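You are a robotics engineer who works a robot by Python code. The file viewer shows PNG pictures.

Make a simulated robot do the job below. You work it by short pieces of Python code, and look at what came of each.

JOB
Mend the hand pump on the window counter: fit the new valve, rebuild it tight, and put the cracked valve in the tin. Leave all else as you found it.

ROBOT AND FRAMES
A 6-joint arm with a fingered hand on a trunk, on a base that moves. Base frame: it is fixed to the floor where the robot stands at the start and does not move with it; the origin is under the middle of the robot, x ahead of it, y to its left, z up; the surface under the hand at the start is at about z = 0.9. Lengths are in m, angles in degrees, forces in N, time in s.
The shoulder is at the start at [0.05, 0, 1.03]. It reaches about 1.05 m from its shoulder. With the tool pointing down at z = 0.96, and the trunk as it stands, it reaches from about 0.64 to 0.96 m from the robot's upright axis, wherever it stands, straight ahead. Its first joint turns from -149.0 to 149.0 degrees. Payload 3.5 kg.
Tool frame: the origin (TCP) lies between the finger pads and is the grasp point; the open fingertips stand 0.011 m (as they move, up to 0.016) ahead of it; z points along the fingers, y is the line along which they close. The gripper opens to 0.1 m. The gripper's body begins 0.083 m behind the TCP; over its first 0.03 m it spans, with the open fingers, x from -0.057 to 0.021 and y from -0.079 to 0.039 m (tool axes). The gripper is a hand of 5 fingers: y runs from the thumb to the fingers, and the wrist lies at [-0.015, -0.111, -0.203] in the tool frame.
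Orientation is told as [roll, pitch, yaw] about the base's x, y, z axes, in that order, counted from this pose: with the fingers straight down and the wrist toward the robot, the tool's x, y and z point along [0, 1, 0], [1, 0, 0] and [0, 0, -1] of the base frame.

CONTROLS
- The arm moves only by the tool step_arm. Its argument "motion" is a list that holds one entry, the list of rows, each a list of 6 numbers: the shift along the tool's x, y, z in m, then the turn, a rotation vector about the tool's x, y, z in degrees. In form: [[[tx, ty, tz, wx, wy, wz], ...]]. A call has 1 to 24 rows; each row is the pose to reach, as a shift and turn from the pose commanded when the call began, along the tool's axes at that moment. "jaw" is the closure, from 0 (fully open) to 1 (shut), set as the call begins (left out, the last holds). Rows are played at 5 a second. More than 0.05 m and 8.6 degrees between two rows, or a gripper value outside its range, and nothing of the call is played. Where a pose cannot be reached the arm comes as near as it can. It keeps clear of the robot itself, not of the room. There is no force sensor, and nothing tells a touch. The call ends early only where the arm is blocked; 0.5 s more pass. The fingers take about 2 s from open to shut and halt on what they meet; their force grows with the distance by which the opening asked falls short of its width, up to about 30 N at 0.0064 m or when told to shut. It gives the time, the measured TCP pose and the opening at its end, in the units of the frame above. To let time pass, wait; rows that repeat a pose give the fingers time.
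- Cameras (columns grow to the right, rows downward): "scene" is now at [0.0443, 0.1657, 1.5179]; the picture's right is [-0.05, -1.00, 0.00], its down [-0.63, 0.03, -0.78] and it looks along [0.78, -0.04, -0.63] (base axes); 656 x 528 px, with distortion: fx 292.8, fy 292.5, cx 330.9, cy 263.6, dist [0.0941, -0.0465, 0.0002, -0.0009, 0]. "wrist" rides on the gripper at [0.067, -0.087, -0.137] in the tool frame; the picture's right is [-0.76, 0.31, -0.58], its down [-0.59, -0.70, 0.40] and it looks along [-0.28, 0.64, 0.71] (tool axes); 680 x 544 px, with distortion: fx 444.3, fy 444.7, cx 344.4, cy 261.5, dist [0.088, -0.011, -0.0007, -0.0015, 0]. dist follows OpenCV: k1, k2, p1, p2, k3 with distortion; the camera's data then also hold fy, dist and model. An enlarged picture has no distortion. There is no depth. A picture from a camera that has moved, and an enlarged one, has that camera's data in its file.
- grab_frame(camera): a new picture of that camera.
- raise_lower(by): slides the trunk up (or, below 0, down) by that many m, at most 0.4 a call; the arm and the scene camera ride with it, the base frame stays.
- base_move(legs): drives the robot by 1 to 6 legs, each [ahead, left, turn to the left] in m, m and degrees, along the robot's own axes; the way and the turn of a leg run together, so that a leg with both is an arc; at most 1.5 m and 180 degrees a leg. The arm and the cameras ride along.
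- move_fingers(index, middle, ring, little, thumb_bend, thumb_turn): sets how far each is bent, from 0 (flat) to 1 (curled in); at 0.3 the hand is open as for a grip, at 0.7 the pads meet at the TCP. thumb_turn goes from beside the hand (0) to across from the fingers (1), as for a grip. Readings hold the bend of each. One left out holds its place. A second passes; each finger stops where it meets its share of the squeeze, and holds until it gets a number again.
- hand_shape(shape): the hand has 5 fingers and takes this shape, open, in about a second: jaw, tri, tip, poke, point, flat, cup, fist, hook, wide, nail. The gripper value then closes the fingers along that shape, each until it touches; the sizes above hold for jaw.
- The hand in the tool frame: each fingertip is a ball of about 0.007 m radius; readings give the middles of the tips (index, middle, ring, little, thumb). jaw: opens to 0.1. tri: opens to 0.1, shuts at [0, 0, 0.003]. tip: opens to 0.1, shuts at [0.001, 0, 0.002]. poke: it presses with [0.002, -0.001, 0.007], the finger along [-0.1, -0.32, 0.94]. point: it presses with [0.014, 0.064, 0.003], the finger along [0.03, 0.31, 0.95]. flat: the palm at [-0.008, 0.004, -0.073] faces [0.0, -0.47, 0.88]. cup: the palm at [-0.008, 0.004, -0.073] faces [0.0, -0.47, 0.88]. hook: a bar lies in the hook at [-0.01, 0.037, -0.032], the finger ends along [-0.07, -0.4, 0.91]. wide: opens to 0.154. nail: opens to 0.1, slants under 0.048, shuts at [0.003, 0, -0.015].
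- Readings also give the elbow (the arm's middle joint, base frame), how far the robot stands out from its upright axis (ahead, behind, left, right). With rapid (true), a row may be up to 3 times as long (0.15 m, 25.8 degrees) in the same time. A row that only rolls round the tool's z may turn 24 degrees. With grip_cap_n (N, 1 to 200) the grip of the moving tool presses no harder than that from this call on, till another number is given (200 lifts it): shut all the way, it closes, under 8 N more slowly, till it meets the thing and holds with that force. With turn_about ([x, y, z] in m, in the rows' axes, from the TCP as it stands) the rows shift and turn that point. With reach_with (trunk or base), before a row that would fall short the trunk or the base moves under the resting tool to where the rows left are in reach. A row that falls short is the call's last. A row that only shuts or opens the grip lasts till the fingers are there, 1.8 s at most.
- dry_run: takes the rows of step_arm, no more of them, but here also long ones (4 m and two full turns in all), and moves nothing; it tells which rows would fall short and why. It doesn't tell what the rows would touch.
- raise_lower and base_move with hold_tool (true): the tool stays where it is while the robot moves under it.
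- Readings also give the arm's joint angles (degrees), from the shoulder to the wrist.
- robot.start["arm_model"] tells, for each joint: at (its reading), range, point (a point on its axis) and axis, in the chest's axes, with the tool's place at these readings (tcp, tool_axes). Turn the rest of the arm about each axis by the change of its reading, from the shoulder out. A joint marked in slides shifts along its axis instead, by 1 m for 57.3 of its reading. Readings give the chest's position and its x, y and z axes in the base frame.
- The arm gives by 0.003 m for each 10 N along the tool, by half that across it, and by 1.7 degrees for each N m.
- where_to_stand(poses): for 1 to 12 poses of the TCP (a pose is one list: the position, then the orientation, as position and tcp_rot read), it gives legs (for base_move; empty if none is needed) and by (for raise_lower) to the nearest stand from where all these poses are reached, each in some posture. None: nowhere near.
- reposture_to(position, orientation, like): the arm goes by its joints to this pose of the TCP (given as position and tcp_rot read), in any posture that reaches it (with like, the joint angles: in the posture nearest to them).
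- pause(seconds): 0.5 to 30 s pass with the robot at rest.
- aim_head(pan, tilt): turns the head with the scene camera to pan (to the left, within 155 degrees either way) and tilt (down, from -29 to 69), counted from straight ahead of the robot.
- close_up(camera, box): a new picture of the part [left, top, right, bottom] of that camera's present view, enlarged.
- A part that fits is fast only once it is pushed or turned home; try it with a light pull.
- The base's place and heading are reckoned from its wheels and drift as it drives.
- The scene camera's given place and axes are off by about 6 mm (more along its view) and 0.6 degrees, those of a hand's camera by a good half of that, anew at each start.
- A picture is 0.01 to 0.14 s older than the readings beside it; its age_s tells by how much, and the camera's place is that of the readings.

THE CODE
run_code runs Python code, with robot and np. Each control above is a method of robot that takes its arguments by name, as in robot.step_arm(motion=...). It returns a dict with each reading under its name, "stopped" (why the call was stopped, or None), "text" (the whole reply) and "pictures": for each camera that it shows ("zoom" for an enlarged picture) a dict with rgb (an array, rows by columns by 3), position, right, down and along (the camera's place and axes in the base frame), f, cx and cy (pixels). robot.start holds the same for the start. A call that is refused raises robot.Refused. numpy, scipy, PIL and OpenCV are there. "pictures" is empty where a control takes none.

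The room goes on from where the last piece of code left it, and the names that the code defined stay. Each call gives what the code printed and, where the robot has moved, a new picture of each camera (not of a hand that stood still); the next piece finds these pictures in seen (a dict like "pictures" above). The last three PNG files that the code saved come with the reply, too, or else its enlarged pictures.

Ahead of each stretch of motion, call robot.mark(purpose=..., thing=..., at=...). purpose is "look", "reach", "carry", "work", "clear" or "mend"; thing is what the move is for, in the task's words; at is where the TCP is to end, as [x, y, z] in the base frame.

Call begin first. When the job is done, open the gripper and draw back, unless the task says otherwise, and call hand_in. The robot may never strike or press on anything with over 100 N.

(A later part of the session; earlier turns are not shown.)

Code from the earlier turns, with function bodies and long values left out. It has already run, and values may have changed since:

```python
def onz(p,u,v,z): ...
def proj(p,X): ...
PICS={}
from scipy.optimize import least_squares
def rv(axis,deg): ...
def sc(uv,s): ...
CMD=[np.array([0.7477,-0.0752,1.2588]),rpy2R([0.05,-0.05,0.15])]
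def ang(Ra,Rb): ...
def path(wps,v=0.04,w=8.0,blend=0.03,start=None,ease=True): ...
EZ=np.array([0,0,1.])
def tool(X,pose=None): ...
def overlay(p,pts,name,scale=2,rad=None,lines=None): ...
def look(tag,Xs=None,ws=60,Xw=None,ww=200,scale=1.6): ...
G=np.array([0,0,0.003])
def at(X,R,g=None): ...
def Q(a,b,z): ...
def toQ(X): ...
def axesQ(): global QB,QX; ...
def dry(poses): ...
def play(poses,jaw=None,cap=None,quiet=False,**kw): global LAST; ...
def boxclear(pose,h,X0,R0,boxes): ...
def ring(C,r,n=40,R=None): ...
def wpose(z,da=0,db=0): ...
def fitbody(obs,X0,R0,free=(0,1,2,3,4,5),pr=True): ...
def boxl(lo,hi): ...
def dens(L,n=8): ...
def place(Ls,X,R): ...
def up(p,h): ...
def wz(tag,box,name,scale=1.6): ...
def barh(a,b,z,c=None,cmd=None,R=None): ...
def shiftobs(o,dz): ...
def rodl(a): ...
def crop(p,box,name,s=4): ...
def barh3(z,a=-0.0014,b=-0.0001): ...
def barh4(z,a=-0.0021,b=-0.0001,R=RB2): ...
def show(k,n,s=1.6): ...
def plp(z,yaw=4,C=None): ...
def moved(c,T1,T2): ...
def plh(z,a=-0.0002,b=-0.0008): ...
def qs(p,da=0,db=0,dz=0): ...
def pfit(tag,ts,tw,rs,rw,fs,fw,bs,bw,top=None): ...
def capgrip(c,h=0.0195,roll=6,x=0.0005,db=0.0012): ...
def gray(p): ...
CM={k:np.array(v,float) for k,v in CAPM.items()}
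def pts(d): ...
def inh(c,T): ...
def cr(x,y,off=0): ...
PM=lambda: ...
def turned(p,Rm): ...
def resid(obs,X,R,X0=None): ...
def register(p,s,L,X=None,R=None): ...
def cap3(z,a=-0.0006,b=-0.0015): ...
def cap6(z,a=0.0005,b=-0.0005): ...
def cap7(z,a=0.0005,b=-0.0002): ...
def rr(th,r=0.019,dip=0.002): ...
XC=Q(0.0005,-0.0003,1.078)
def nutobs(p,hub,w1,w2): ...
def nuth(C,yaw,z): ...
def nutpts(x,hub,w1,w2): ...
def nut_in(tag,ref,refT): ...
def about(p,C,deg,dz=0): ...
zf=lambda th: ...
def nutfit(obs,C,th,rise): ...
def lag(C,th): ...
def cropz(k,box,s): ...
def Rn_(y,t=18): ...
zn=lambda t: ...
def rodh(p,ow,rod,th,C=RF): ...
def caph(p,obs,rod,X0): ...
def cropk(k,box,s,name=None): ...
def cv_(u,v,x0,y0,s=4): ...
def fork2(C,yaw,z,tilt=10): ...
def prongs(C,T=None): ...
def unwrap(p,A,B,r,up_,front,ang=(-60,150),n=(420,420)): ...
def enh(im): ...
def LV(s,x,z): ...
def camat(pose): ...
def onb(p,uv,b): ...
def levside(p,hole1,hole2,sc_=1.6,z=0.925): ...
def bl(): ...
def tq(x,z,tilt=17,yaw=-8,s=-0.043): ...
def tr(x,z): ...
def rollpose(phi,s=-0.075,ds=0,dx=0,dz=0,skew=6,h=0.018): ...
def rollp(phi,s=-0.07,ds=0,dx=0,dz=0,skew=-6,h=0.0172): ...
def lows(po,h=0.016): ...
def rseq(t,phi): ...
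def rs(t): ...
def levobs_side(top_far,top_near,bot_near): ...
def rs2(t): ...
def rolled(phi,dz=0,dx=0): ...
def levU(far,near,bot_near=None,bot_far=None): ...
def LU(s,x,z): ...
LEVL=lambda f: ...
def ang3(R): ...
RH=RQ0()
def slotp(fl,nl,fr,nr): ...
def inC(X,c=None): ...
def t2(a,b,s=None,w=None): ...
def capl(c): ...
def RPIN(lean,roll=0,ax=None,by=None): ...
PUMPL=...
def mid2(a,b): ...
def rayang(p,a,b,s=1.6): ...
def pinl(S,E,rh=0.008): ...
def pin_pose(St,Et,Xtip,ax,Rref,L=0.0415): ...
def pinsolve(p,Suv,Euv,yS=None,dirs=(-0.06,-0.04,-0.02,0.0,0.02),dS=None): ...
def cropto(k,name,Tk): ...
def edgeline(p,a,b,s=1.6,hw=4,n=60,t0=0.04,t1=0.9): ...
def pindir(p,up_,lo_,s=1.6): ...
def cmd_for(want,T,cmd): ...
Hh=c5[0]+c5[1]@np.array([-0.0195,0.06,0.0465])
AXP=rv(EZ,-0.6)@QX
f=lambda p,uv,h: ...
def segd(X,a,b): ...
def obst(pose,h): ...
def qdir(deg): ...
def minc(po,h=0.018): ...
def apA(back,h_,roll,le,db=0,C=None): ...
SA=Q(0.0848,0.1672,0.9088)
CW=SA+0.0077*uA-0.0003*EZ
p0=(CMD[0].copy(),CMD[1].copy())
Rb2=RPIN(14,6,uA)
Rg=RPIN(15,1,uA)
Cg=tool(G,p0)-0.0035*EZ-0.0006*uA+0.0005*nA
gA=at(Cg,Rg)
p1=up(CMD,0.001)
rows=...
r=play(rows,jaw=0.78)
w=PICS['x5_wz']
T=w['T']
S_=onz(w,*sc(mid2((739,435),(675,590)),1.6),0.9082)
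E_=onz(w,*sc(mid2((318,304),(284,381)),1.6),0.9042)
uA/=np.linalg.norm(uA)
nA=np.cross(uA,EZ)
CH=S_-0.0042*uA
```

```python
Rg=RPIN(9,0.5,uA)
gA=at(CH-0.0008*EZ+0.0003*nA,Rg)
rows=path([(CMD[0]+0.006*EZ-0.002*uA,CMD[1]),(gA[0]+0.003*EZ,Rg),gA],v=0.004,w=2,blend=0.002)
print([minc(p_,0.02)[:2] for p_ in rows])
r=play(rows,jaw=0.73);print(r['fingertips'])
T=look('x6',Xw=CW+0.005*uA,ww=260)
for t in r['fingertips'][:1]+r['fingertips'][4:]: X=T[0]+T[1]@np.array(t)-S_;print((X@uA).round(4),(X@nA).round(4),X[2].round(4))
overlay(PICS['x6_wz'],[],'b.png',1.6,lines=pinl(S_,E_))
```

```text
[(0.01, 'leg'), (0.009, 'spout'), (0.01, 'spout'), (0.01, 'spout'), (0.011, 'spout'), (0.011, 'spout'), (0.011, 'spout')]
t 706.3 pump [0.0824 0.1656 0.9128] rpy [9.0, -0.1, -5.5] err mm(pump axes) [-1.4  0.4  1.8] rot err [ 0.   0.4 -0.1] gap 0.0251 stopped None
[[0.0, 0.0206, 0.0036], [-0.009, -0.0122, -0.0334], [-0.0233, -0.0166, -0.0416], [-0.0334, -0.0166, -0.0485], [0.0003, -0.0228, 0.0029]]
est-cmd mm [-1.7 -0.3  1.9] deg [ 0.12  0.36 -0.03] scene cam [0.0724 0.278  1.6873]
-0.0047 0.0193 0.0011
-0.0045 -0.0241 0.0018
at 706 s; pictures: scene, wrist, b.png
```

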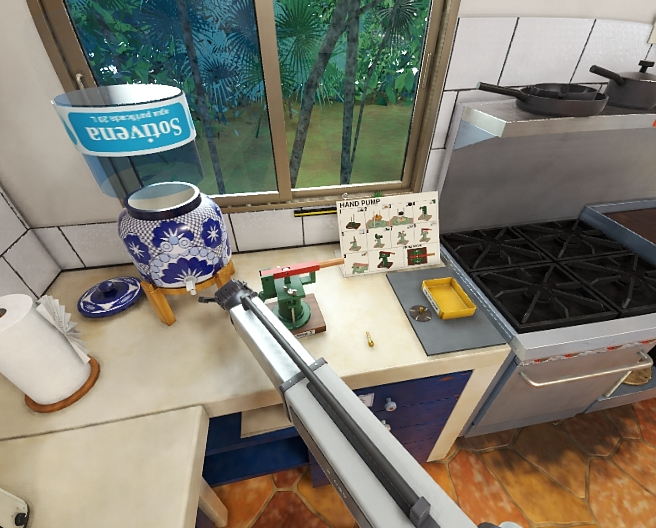

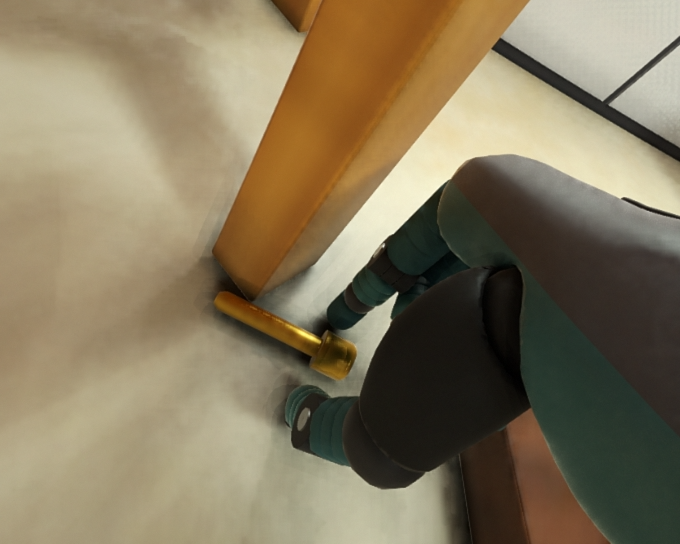

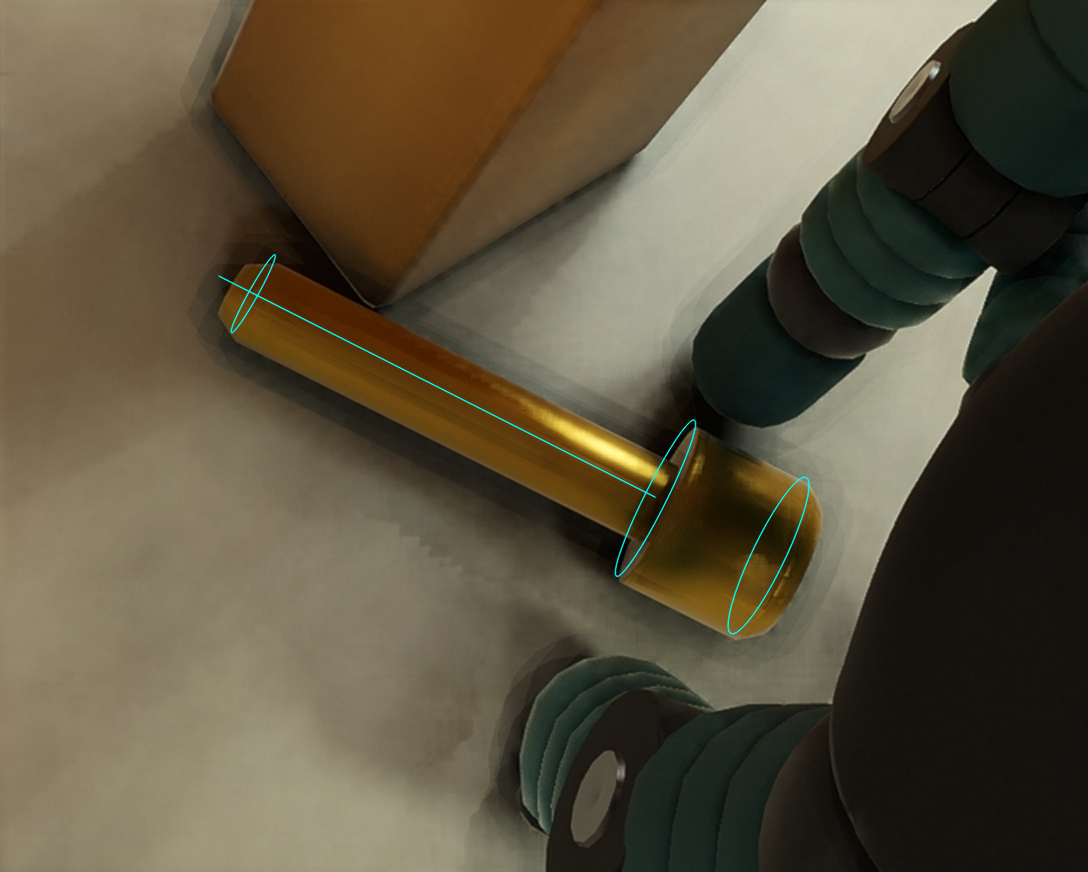

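```python
g2=(CMD[0]-0.0011*uA+0.0008*nA-0.0003*EZ,CMD[1])
r=play([g2]*8,jaw=1.0,cap=12);print(r['bend'],r['fingertips'])
T=look('x7')
BOXP=[195,265,365,401]
q=wz('x7',BOXP,'b.png')
for t in r['fingertips'][:1]+r['fingertips'][4:]: X=T[0]+T[1]@np.array(t)-S_;print((X@uA).round(4),(X@nA).round(4),X[2].round(4))
```

```text
t 708.4 pump [0.0847 0.1651 0.912 ] rpy [9.0, -0.6, -5.5] err mm(pump axes) [0.4 1.  1.3] rot err [-0.  -0.1 -0.1] gap 0.0112 stopped None
[0.63, 0.97, 0.98, 1.0, 0.67, 1.0] [[0.002, 0.0155, 0.0032], [-0.0086, -0.0143, -0.0411], [-0.0229, -0.0194, -0.048], [-0.0306, -0.0181, -0.0571], [0.0009, -0.0097, 0.0025]]
est-cmd mm [ 0.2 -0.2  1.5] deg [-0.02 -0.06 -0.05] scene cam [0.0729 0.2781 1.6872]
-0.0035 0.0168 0.0012
-0.0046 -0.0084 0.0015
at 708 s; pictures: scene, wrist, b.png
```

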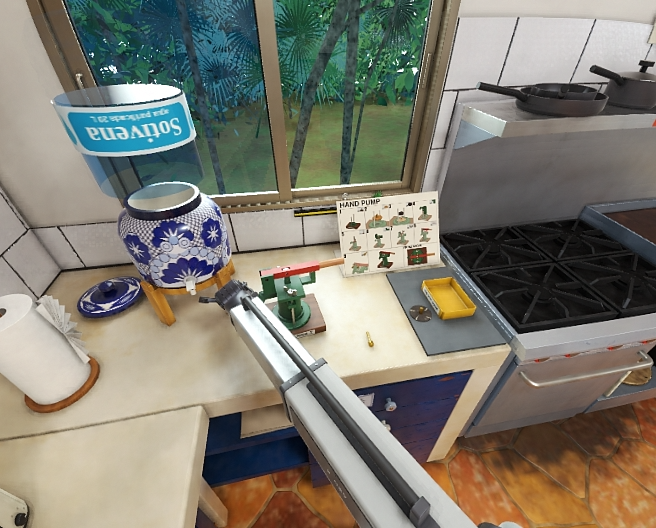

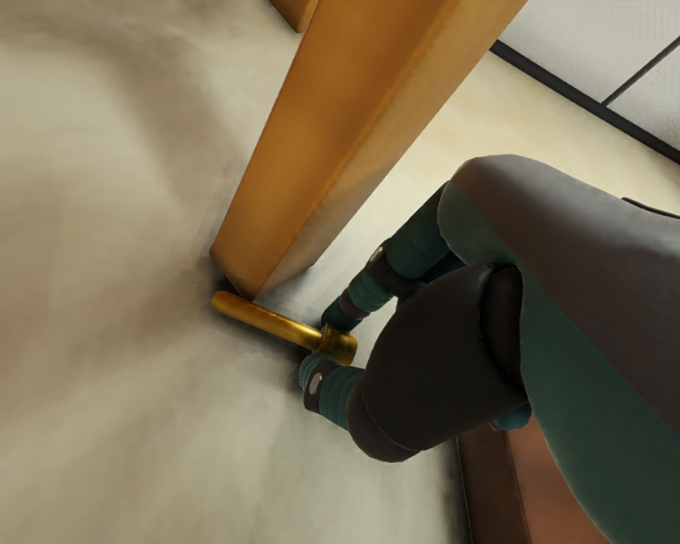

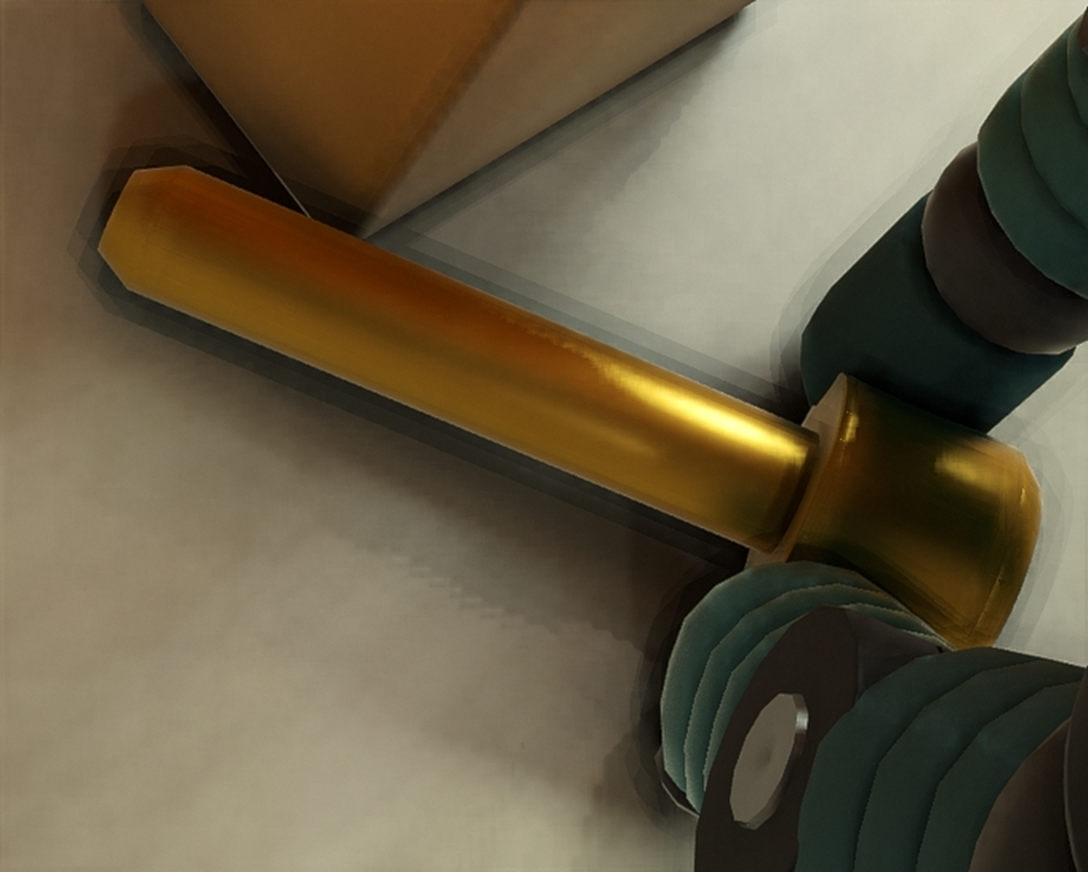

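```python
p0=(CMD[0].copy(),CMD[1].copy())
robot.mark(purpose='carry',thing='pivot pin',at=Q(-0.07,0.059,1.125).tolist())
Rb2=RPIN(9,6,uA)
r=play(path([(p0[0]-0.008*nA+0.011*EZ+0.002*uA,Rb2)],v=0.004,w=2));print(r['bend'],r['fingertips'])
T=look('x8')
q=wz('x8',BOXP,'b.png')
```

```text
t 709.9 pump [0.0757 0.1671 0.9208] rpy [8.9, -5.8, -5.5] err mm(pump axes) [-1.2 -0.7 -0.9] rot err [-0.1  0.2 -0.1] gap 0.0113 stopped None
[0.63, 1.0, 1.0, 1.0, 0.67, 1.0] [[0.0011, 0.0152, 0.0027], [-0.0072, -0.0157, -0.0477], [-0.022, -0.0197, -0.0542], [-0.0326, -0.0176, -0.0619], [0.0014, -0.0118, 0.0039]]
est-cmd mm [-1.3 -0.5 -1. ] deg [-0.1   0.19 -0.04] scene cam [0.0732 0.2784 1.6871]
at 710 s; pictures: scene, wrist, b.png
```

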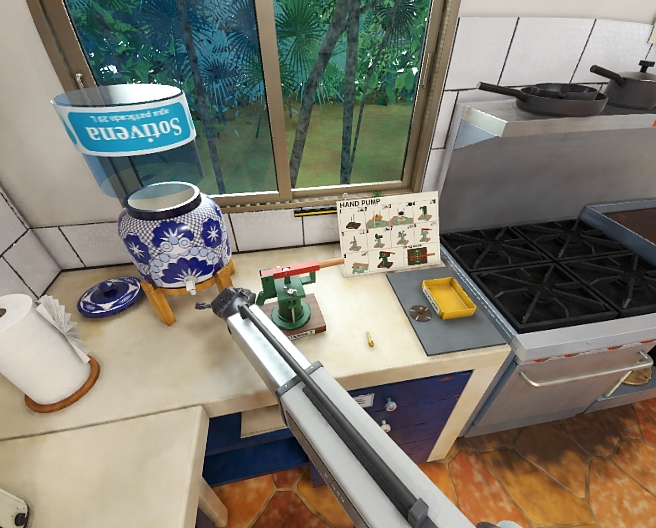

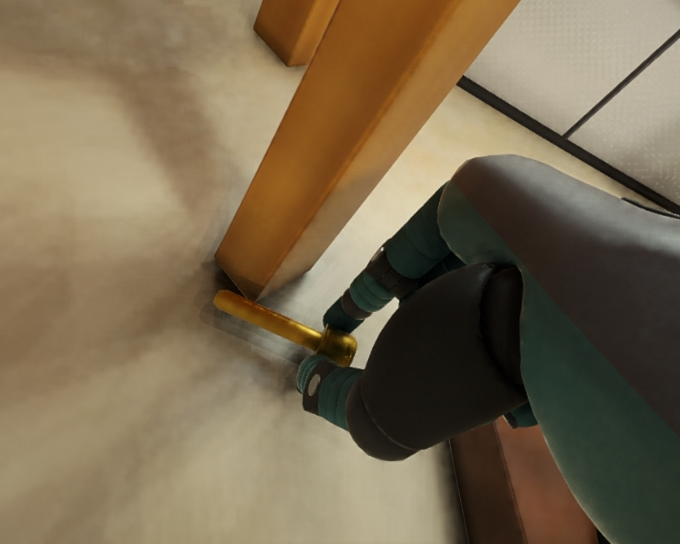

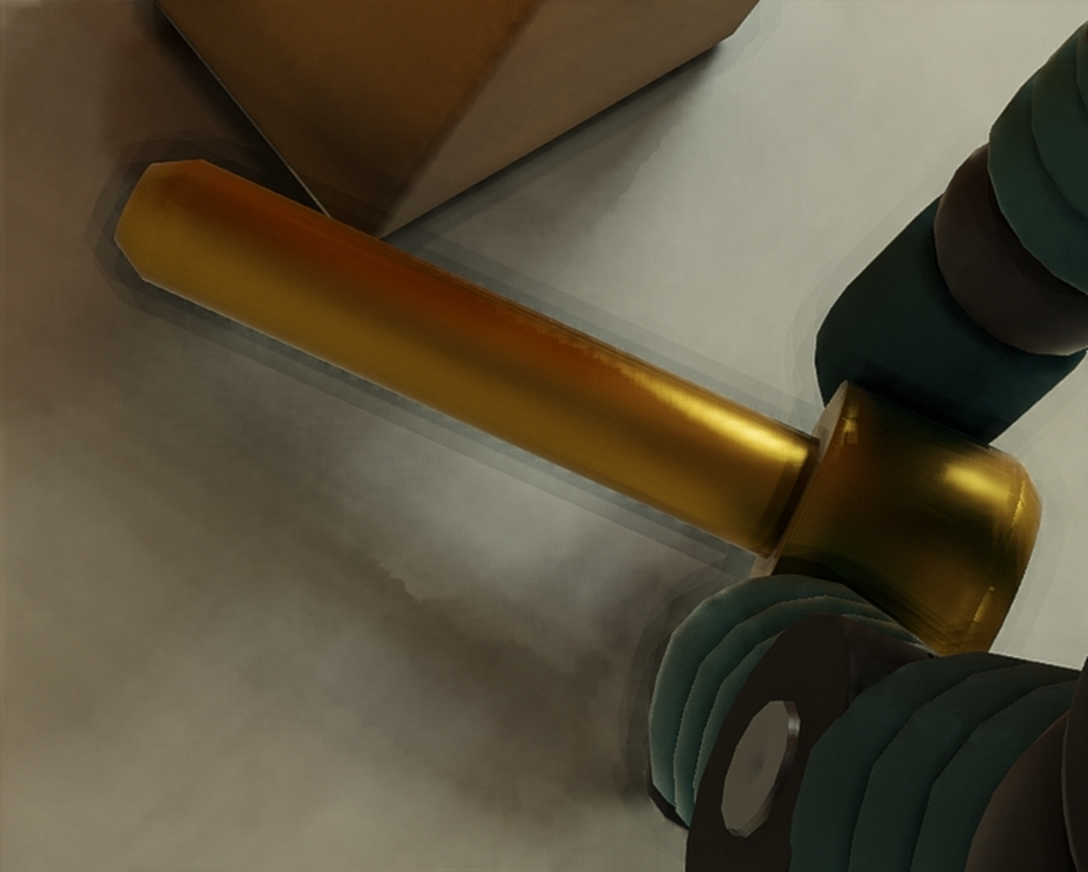

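```python
SHP=dict(Lt=0.0445,rt=0.0024,Lc=0.0415,rs=0.0039,rh=0.0079,Lh=-0.012,Lr=-0.014,rr_=0.0063)
def pinres(p,S,d,ob,sh,s=1.6):
    """S,d in world; ob: dict of picks"""
    o=p['position'];v=S-o;v=v-(v@d)*d;D=np.linalg.norm(v);v/=D;side=np.cross(d,v)
    if (proj(p,S+0.005*side)[0]-proj(p,S)[0])[1]>0: side=-side   # 'u' = up in the picture
    k=1000*np.linalg.norm(S-o)/p['f'];out=[]
    RG=dict(tip=(sh['Lt'],sh['rt']),ch=(sh['Lc'],sh['rs']),sh=(0,sh['rh']),root=(0,sh['rs']),rc=(sh['Lh'],sh['rh']),rear=(sh['Lr'],sh['rr_']))
    def tang(t,r,sg): c=r/D;return S+t*d+r*(sg*np.sqrt(1-c*c)*side-c*v)
    for key,val in ob.items():
        n,w_=key.split('_');t,r=RG[n] if n in RG else (0,0)
        if w_ in 'ul' and n in RG: out+=list(k*(proj(p,tang(t,r,1 if w_=='u' else -1))[0]-sc(val,s)))
        elif n in ('shaft','head'):
            r=sh['rs' if n=='shaft' else 'rh'];sg=1 if w_=='u' else -1;uv=proj(p,np.array([tang(0,r,sg),tang(0.04,r,sg)]));tt=uv[1]-uv[0];tt/=np.linalg.norm(tt)
            for q in val: q=np.array(sc(q,s))-uv[0];out.append(k*(tt[0]*q[1]-tt[1]*q[0]))
        else:   # near ('n') or far ('f') half of a ring
            a_=np.linspace(-np.pi/2,np.pi/2,181);sg=-1 if w_=='n' else 1
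            uv=proj(p,S+t*d+r*(np.sin(a_)[:,None]*side+sg*np.cos(a_)[:,None]*v))
            for q in val:
                q=np.array(sc(q,s));i=np.linalg.norm(uv[:-1]-q,axis=1).argmin();tt=uv[i+1]-uv[i];tt/=np.linalg.norm(tt);out.append(k*(tt[0]*(q-uv[i])[1]-tt[1]*(q-uv[i])[0]))
    return out
def dirof(a,b): d=np.array([np.cos(np.radians(a)),b,np.sin(np.radians(a))]);return d/np.linalg.norm(d)
def pinfit(obs,yS,sy=0.0006,pr=True,x0=(6,0,5,18,0)):
    T=obs[0][0]['T']
    def un(x): return x[:3]/1000,dirof(x[3],x[4]/100)
    def f_(x):
        S,d=un(x);out=[]
        for p,ob in obs: out+=pinres(p,T[0]+T[1]@S,T[1]@d,ob,SHP)
        return np.r_[np.array(out)/0.08,(S[1]-yS)/sy]
    o=least_squares(f_,np.array(x0,float));S,d=un(o.x);E=S+SHP['Lc']*d;D=T[1]@d
    if pr:
        cov=np.linalg.inv(o.jac.T@o.jac)
        print('S',S.round(4),'E',E.round(4),'pitch in tool %.1f +-%.1f dy %.3f'%(o.x[3],np.sqrt(cov[3,3]),d[1]),'rms mm %.3f'%(0.08*np.sqrt((o.fun[:-1]**2).mean())),'| E in Q',toQ(T[0]+T[1]@E).round(4),'S z %.4f'%(T[0]+T[1]@S)[2],'yaw %.1f pitch %.1f'%(np.degrees(np.arctan2(D@QB,D@QX)),np.degrees(np.arcsin(D[2]))))
    return S,E
OB7=dict(tip_u=(134,170),tip_l=(98,249),ch_u=(187,166),ch_l=(130,289),sh_u=(846,373),rc_u=(1021,449),rear_u=(1039,484),sh_f=[(810,412),(747,558)],shaft_u=[(815,431)],shaft_l=[(745,547)],sh_n=[(833,455),(815,503),(790,548)],rear_n=[(1030,565),(1010,612)])
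OB8=dict(tip_u=(151,164),tip_l=(114,238),ch_u=(204,159),ch_l=(144,279),sh_u=(848,380),rc_u=(1021,461),rear_u=(1040,497),sh_f=[(818,422),(752,570)],shaft_u=[(815,437)],shaft_l=[(755,553)],sh_n=[(830,452),(808,505),(778,560)],rear_n=[(1027,568),(1005,620)])
p7=PICS['x7_wzb'];p8=PICS['x8_wzb']
# shape from the pin lying on the counter: pitch known from the radii
T=p7['T'];keys=list(SHP)
def f_(x):
    sh=dict(zip(keys,x[5:]/1000));S=x[:3]/1000;d=dirof(x[3],x[4]/100);D=T[1]@d
    return np.r_[np.array(pinres(p7,T[0]+T[1]@S,D,OB7,sh))/0.08,(S[1]-0.0037)/0.0004,1e-2*(x[5:]-[1000*SHP[k] for k in keys])]
o=least_squares(f_,np.r_[6,3,5,14,0,[1000*SHP[k] for k in keys]]);print(o.x.round(2),0.08*np.abs(o.fun).max())
SHP=dict(zip(keys,o.x[5:]/1000))
pinfit([(p7,OB7)],0.0037);pinfit([(p8,OB8)],0.0028)
def pindraw(p,S,E,name):
    T=p['T'];S=T[0]+T[1]@S;E=T[0]+T[1]@E;d=(E-S)/np.linalg.norm(E-S);y=np.cross(EZ,d);y/=np.linalg.norm(y);R=np.c_[y,np.cross(d,y),d]
    overlay(p,[],name,1.6,lines=[ring(S+SHP[t]*d if t else S,SHP[r],60,R) for t,r in (('Lt','rt'),('Lc','rs'),(None,'rh'),(None,'rs'),('Lh','rh'),('Lr','rr_'))])
S8,E8=pinfit([(p8,OB8)],0.0028,pr=False);pindraw(p8,S8,E8,'b.png')
```

```text
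[  4.47   3.67   5.65  14.77  -7.91  44.39   2.54  41.69   4.02   8.09 -12.24 -14.07   6.47] 0.17121595633924205
S [0.0045 0.0037 0.0056] E [0.0447 0.0004 0.0162] pitch in tool 14.8 +-0.2 dy -0.079 rms mm 0.064 | E in Q [0.102  0.2049 0.9031] S z 0.9073 yaw 74.2 pitch -5.8
S [0.004  0.0039 0.0064] E [0.0438 0.0028 0.0187] pitch in tool 17.1 +-0.2 dy -0.026 rms mm 0.068 | E in Q [0.0968 0.2078 0.9093] S z 0.9153 yaw 70.4 pitch -8.3
at 710 s; pictures: b.png
```

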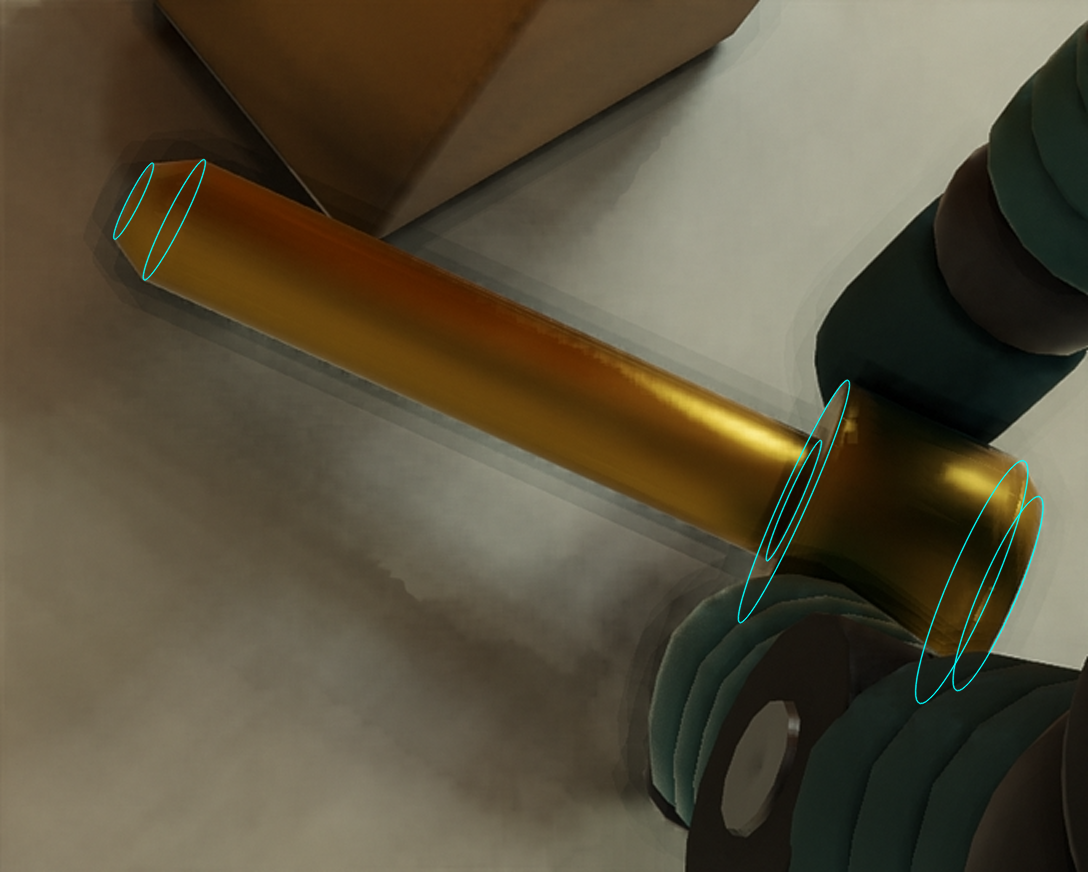

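```python
SHP={k:v*0.994 for k,v in SHP.items()}
OB4=dict(tip_u=(99,236),tip_l=(68,302),ch_u=(149,227),ch_l=(97,346),sh_u=(800,410),rear_u=(1005,516),shaft_u=[(760,463)],shaft_l=[(705,586)],sh_n=[(765,465),(710,603)])
pinfit([(PICS['w4_wza'],OB4)],0.0003)
OB5=dict(ch_u=(407,353),ch_l=(374,428),sh_u=(819,466),rear_u=(950,535),shaft_u=[(795,501)],shaft_l=[(760,582)],sh_n=[(797,500),(763,590)])
pinfit([(PICS['w5_wz'],OB5)],0.0003);print('hole',toQ(Hh))
S8,E8=pinfit([(p8,OB8)],0.0028)
Ed=S8+0.0415*dirof(18.5,-0.02)
HP=Q(-0.0212,0.0583,1.1238)
pre=pin_pose(S8,Ed,HP-0.016*AXP,AXP,RPIN(18))
def apA(back,h_,roll,le,db=0,C=None): return at(CH-back*nA+db*uA+h_*EZ,RPIN(le,roll,uA))
wp=[apA(0.04,0.02,12,7,0.008),apA(0.12,0.05,10,8,0.012),(Q(-0.125,0.13,1.07),RPIN(14,3,qdir(25))),(pre[0]-0.028*AXP+0.002*EZ+0.004*QB,pre[1]),pre]
rows=path(wp,v=0.03,w=6,blend=[0.02,0.04,0.04,0.012]);print(len(rows),dry(rows[:24]))
print([(minc(p_,0.015)[:2],boxclear(p_,0.015,XC,RH,PUMPL)[0]) for p_ in rows]);print([toQ(tool(Ed,p_)).round(3).tolist() for p_ in rows])
```

```text
S [0.0066 0.0016 0.0088] E [0.0434 0.0023 0.0278] pitch in tool 27.2 +-0.3 dy 0.017 rms mm 0.148 | E in Q [-0.0392  0.0556  1.1157] S z 1.1192 yaw -4.0 pitch -5.0
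S [0.0067 0.0014 0.0085] E [0.0432 0.0023 0.0281] pitch in tool 28.1 +-0.3 dy 0.022 rms mm 0.073 | E in Q [-0.026   0.0566  1.1195] S z 1.1220 yaw -2.4 pitch -3.4
hole [-0.0218  0.0583  1.1239]
S [0.0043 0.0033 0.0056] E [0.0439 0.0022 0.0177] pitch in tool 17.1 +-0.2 dy -0.026 rms mm 0.067 | E in Q [0.0962 0.208  0.9102] S z 0.9162 yaw 70.4 pitch -8.3
18 every row is in reach
[((0.017, 'spout'), 0.0441), ((0.023, 'spout'), 0.0618), ((0.029, 'spout'), 0.0688), ((0.043, 'spout'), 0.0713), ((0.057, 'spout'), 0.0726), ((0.062, 'spout'), 0.0752), ((0.066, 'spout'), 0.0757), ((0.07, 'spout'), 0.0783), ((0.076, 'fork'), 0.0773), ((0.079, 'fork'), 0.0804), ((0.083, 'fork'), 0.0769), ((0.086, 'fork'), 0.0739), ((0.087, 'fork'), 0.0694), ((0.082, 'barrel'), 0.0615), ((0.075, 'barrel'), 0.0552), ((0.068, 'barrel'), 0.0475), ((0.05, 'barrel'), 0.0349), ((0.04, 'barrel'), 0.0299)]
[[0.085, 0.216, 0.914], [0.061, 0.229, 0.923], [0.036, 0.24, 0.933], [0.011, 0.248, 0.946], [-0.01, 0.244, 0.963], [-0.022, 0.231, 0.979], [-0.032, 0.217, 0.994], [-0.041, 0.203, 1.008], [-0.052, 0.188, 1.023], [-0.062, 0.173, 1.038], [-0.07, 0.158, 1.052], [-0.074, 0.141, 1.067], [-0.075, 0.123, 1.081], [-0.072, 0.105, 1.094], [-0.069, 0.087, 1.108], [-0.065, 0.068, 1.122], [-0.047, 0.06, 1.125], [-0.037, 0.058, 1.124]]
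at 710 s; pictures: scene, wrist
```

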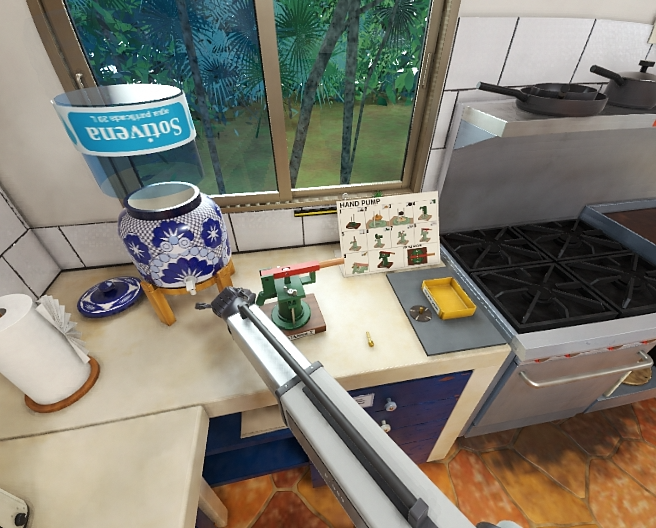

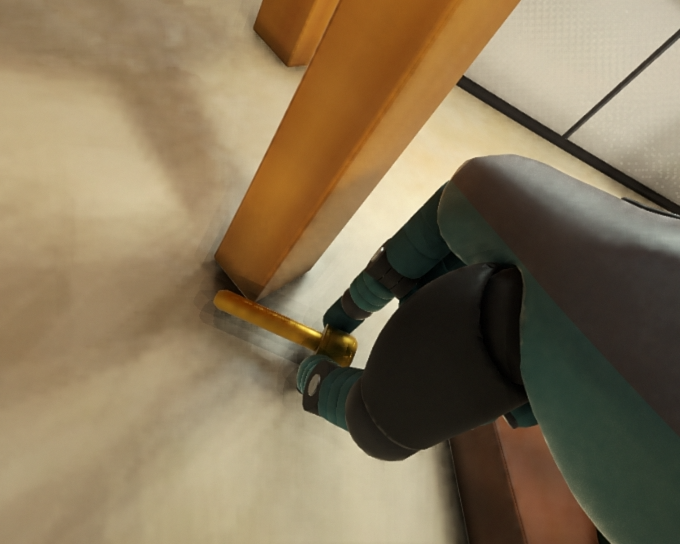

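```python
robot.mark(purpose='carry',thing='pivot pin',at=pre[0].tolist())
r=play(rows);print(r['bend'],r['fingertips'],r['joint angles'])
T=look('x9',Xw=HP-0.0*AXP,ww=260)
q=wz('x9',BOXP,'a.png')
```

```text
t 713.8 pump [-0.0697  0.0424  1.1281] rpy [18.1, -0.2, -76.8] err mm(pump axes) [0.3 0.1 0.4] rot err [-0.3  0.3  0.1] gap 0.0107 stopped None
[0.62, 1.0, 1.0, 1.0, 0.68, 1.0] [[0.0005, 0.0159, 0.0026], [-0.0085, -0.0145, -0.049], [-0.0234, -0.0185, -0.0552], [-0.0326, -0.0176, -0.0619], [0.0014, -0.0118, 0.0039]] [-39.6, 100.7, 0.0, 8.5, -41.5, -100.8, 114.6]
est-cmd mm [-0.9  0.2 -0.3] deg [-0.27  0.34  0.07] scene cam [0.0729 0.2783 1.6871]
at 714 s; pictures: scene, wrist, b.png, a.png
```

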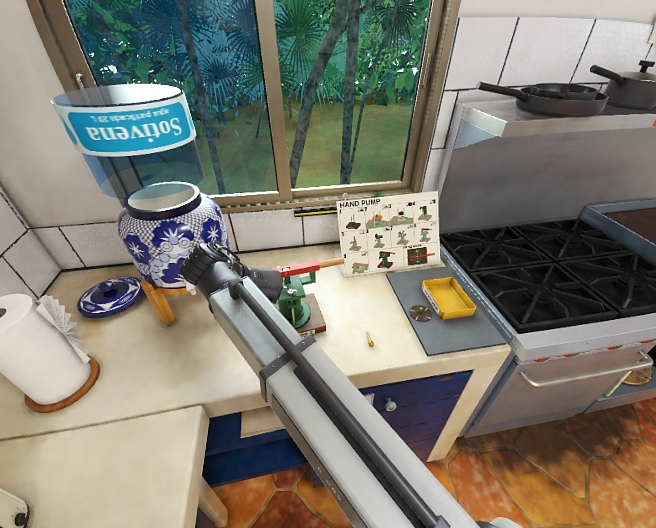

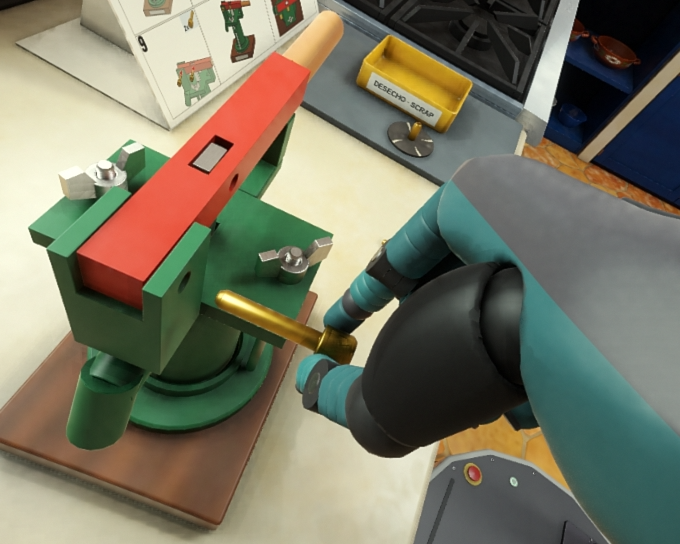

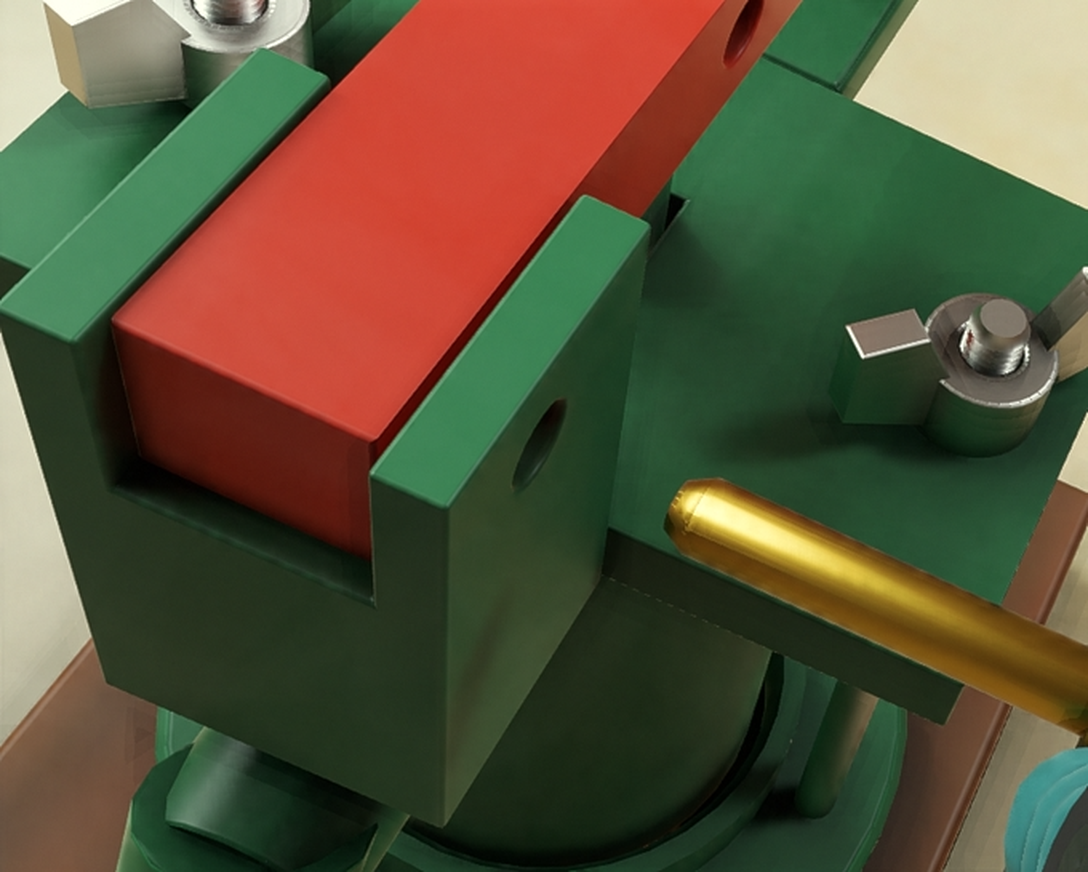

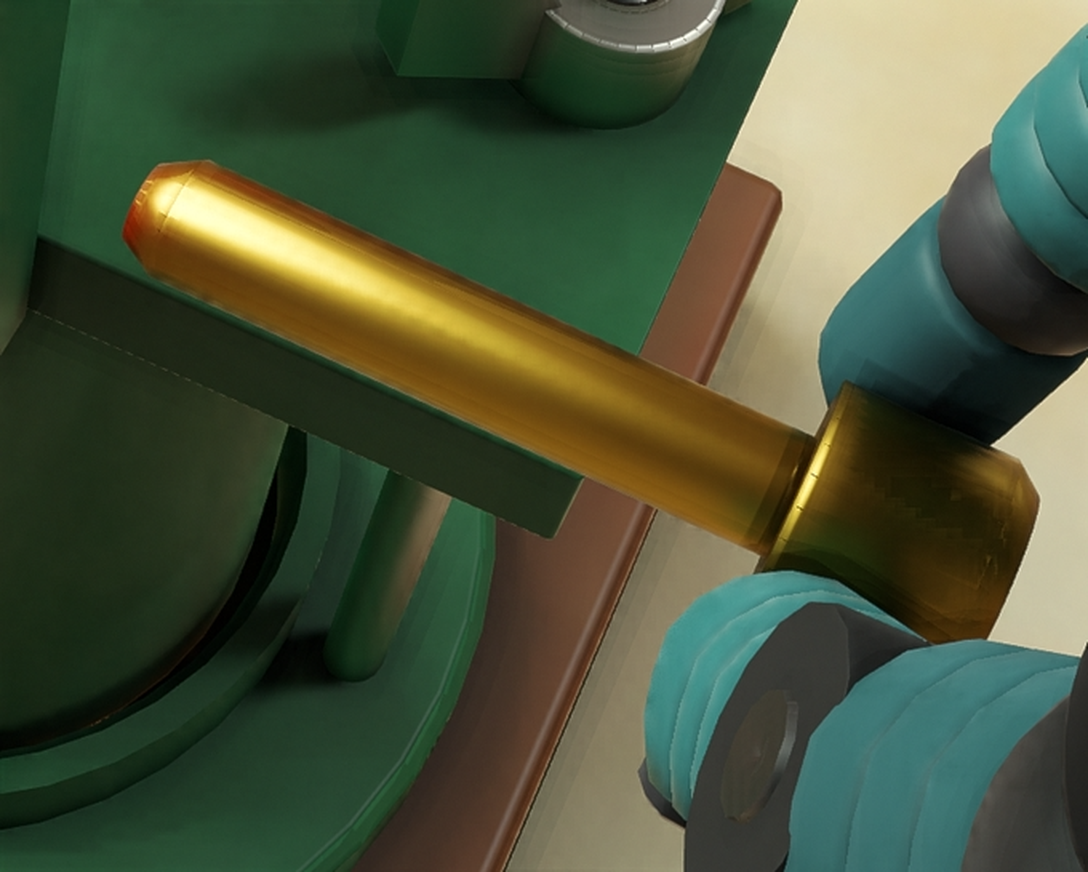

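```python
p9=PICS['x9_wza'];w=PICS['x9_wz'];T=w['T']
OB9=dict(tip_u=(158,165),tip_l=(123,236),ch_u=(210,160),ch_l=(151,277),sh_u=(846,381),rc_u=(1020,460),rear_u=(1039,496),shaft_u=[(810,434)],shaft_l=[(755,551)],sh_f=[(815,436),(757,570)],rear_n=[(1022,568),(1000,620)])
S9,E9=pinfit([(p9,OB9)],0.003);pindraw(p9,S9,E9,'a.png')
def forkobs(nOL,nIL,nIR,nOR,fIL,fIR,fOR,fOL,botN,botF,hole=None,more=()):
    L=[((-0.0195,0.0758,0.058),nOL),((-0.013,0.0758,0.058),nIL),((-0.013,0.0402,0.058),nIR),((-0.0195,0.0402,0.058),nOR),((0.013,0.0758,0.058),fIL),((0.013,0.0402,0.058),fIR),((0.0195,0.0402,0.058),fOR),((0.0195,0.0758,0.058),fOL),((-0.0195,0.0758,-0.012),botN),((0.0195,0.0758,-0.012),botF),((-0.0195,0.06,0.0465),hole)]
    return [('p',x,uv) for x,uv in L if uv is not None]+list(more)
ob=forkobs((446,508),(370,473),(584,194),(650,224),(76,342),(331,80),(262,47),(-3,306),(443,827),(106,681),(540,445),[('p',CM['NLb'],(946,723)),('p',(-0.0195,0.0402,-0.012),(602,577))])
c9=fitbody([(w,1.6,ob)],Q(-0.001,-0.0013,1.078),RH,(0,1,2,5))[:2]
c9b=fitbody([(w,1.6,ob)],Q(-0.001,-0.0013,1.078),RH)[:2]
Hh=c9[0]+c9[1]@np.array([-0.0195,0.06,0.0465]);print('hole',toQ(Hh),toQ(c9b[0]+c9b[1]@np.array([-0.0195,0.06,0.0465])))
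d=pindir(p9,((210,160),(810,434)),((151,277),(755,551)))
```

```text
S [0.0043 0.0036 0.006 ] E [0.0433 0.0037 0.0199] pitch in tool 19.6 +-0.4 dy 0.003 rms mm 0.090 | E in Q [-0.0381  0.0576  1.122 ] S z 1.1231 yaw -1.8 pitch -1.5
Q [-0.0028 -0.0018  1.0773] P [ 0.0197 -0.01    1.0773] rot about a,b,z (Q) [ 0.    0.   -0.52] res mm max/rms 0.68 0.29
Q [-0.0028 -0.0018  1.0775] P [ 0.0197 -0.01    1.0775] rot about a,b,z (Q) [-0.08 -0.09 -0.53] res mm max/rms 0.62 0.27
hole [-0.0218  0.0583  1.1238] [-0.0218  0.0584  1.1239]
  edge sd 0.43 58
  edge sd 0.1 54
  dir tool [ 0.952 -0.013  0.307] pitch in tool 17.9 axis distance 0.1825 (r=4mm) world yaw -0.9 pitch 0.3
at 714 s; pictures: a.png
```

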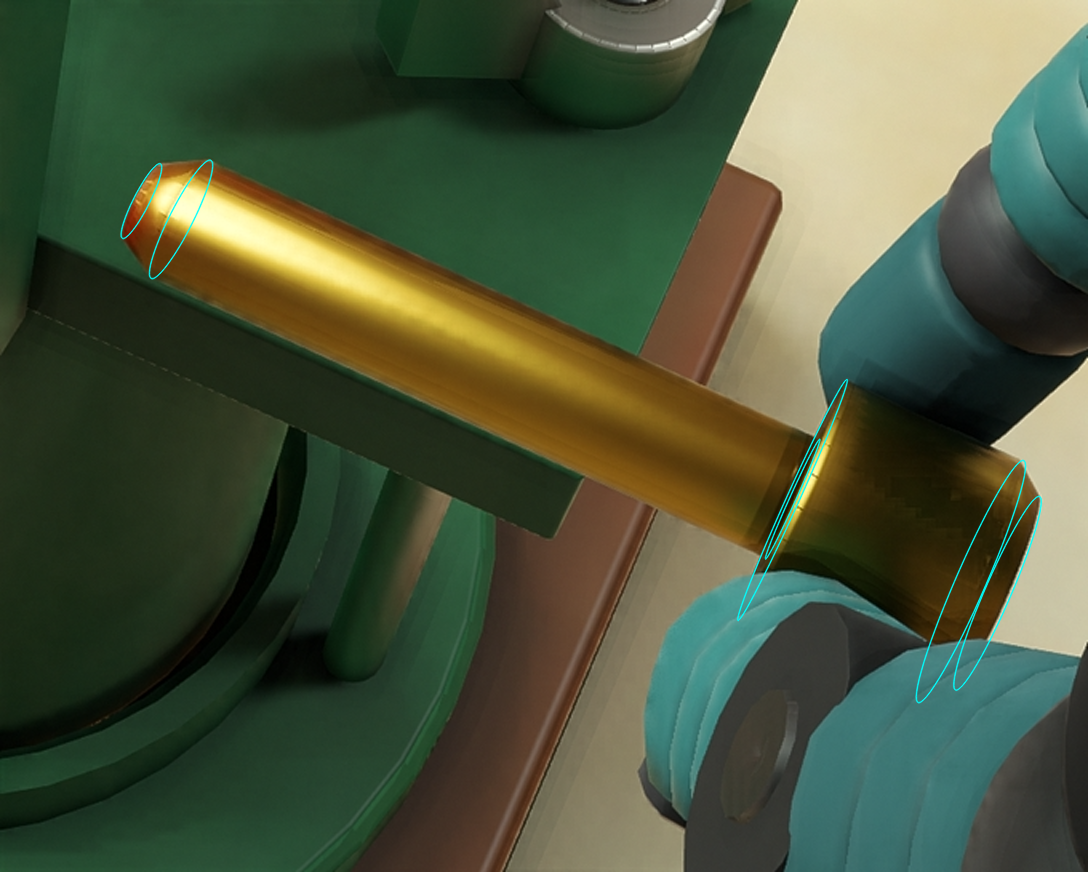

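```python
AXP=rv(EZ,-0.55)@QX
Ed=S9+0.0415*dirof(20.0,0.006)
want=pin_pose(S9,Ed,Hh-0.0052*AXP+0.0002*EZ,AXP,T[1])
tg=cmd_for(want,T,CMD);print(toQ(tg[0])-toQ(CMD[0]),ang(tg[1],CMD[1]))
robot.mark(purpose='work',thing='pivot pin',at=(tg[0]+0.047*AXP).tolist())
r=play(path([(tg[0]-0.005*AXP,tg[1]),tg],v=0.004,w=1.2,blend=0.002));print(r['fingertips'])
T=look('y1',Xw=Hh,ww=260)
q=wz('y1',BOXP,'a.png')
```

```text
[ 0.0108 -0.0003  0.0007] 2.3783442065307256
t 715.3 pump [-0.0596  0.0424  1.1283] rpy [20.2, 0.0, -75.5] err mm(pump axes) [-0.3 -1.2 -0.1] rot err [-0.1  0.2 -0.1] gap 0.0107 stopped None
[[0.0005, 0.0159, 0.0026], [-0.0074, -0.016, -0.0484], [-0.0223, -0.0189, -0.0539], [-0.0326, -0.0176, -0.0619], [0.0014, -0.0118, 0.0039]]
est-cmd mm [-1.3 -0.5 -0.3] deg [-0.03  0.16 -0.15] scene cam [0.0728 0.2782 1.6871]
at 715 s; pictures: scene, wrist, b.png, a.png
```

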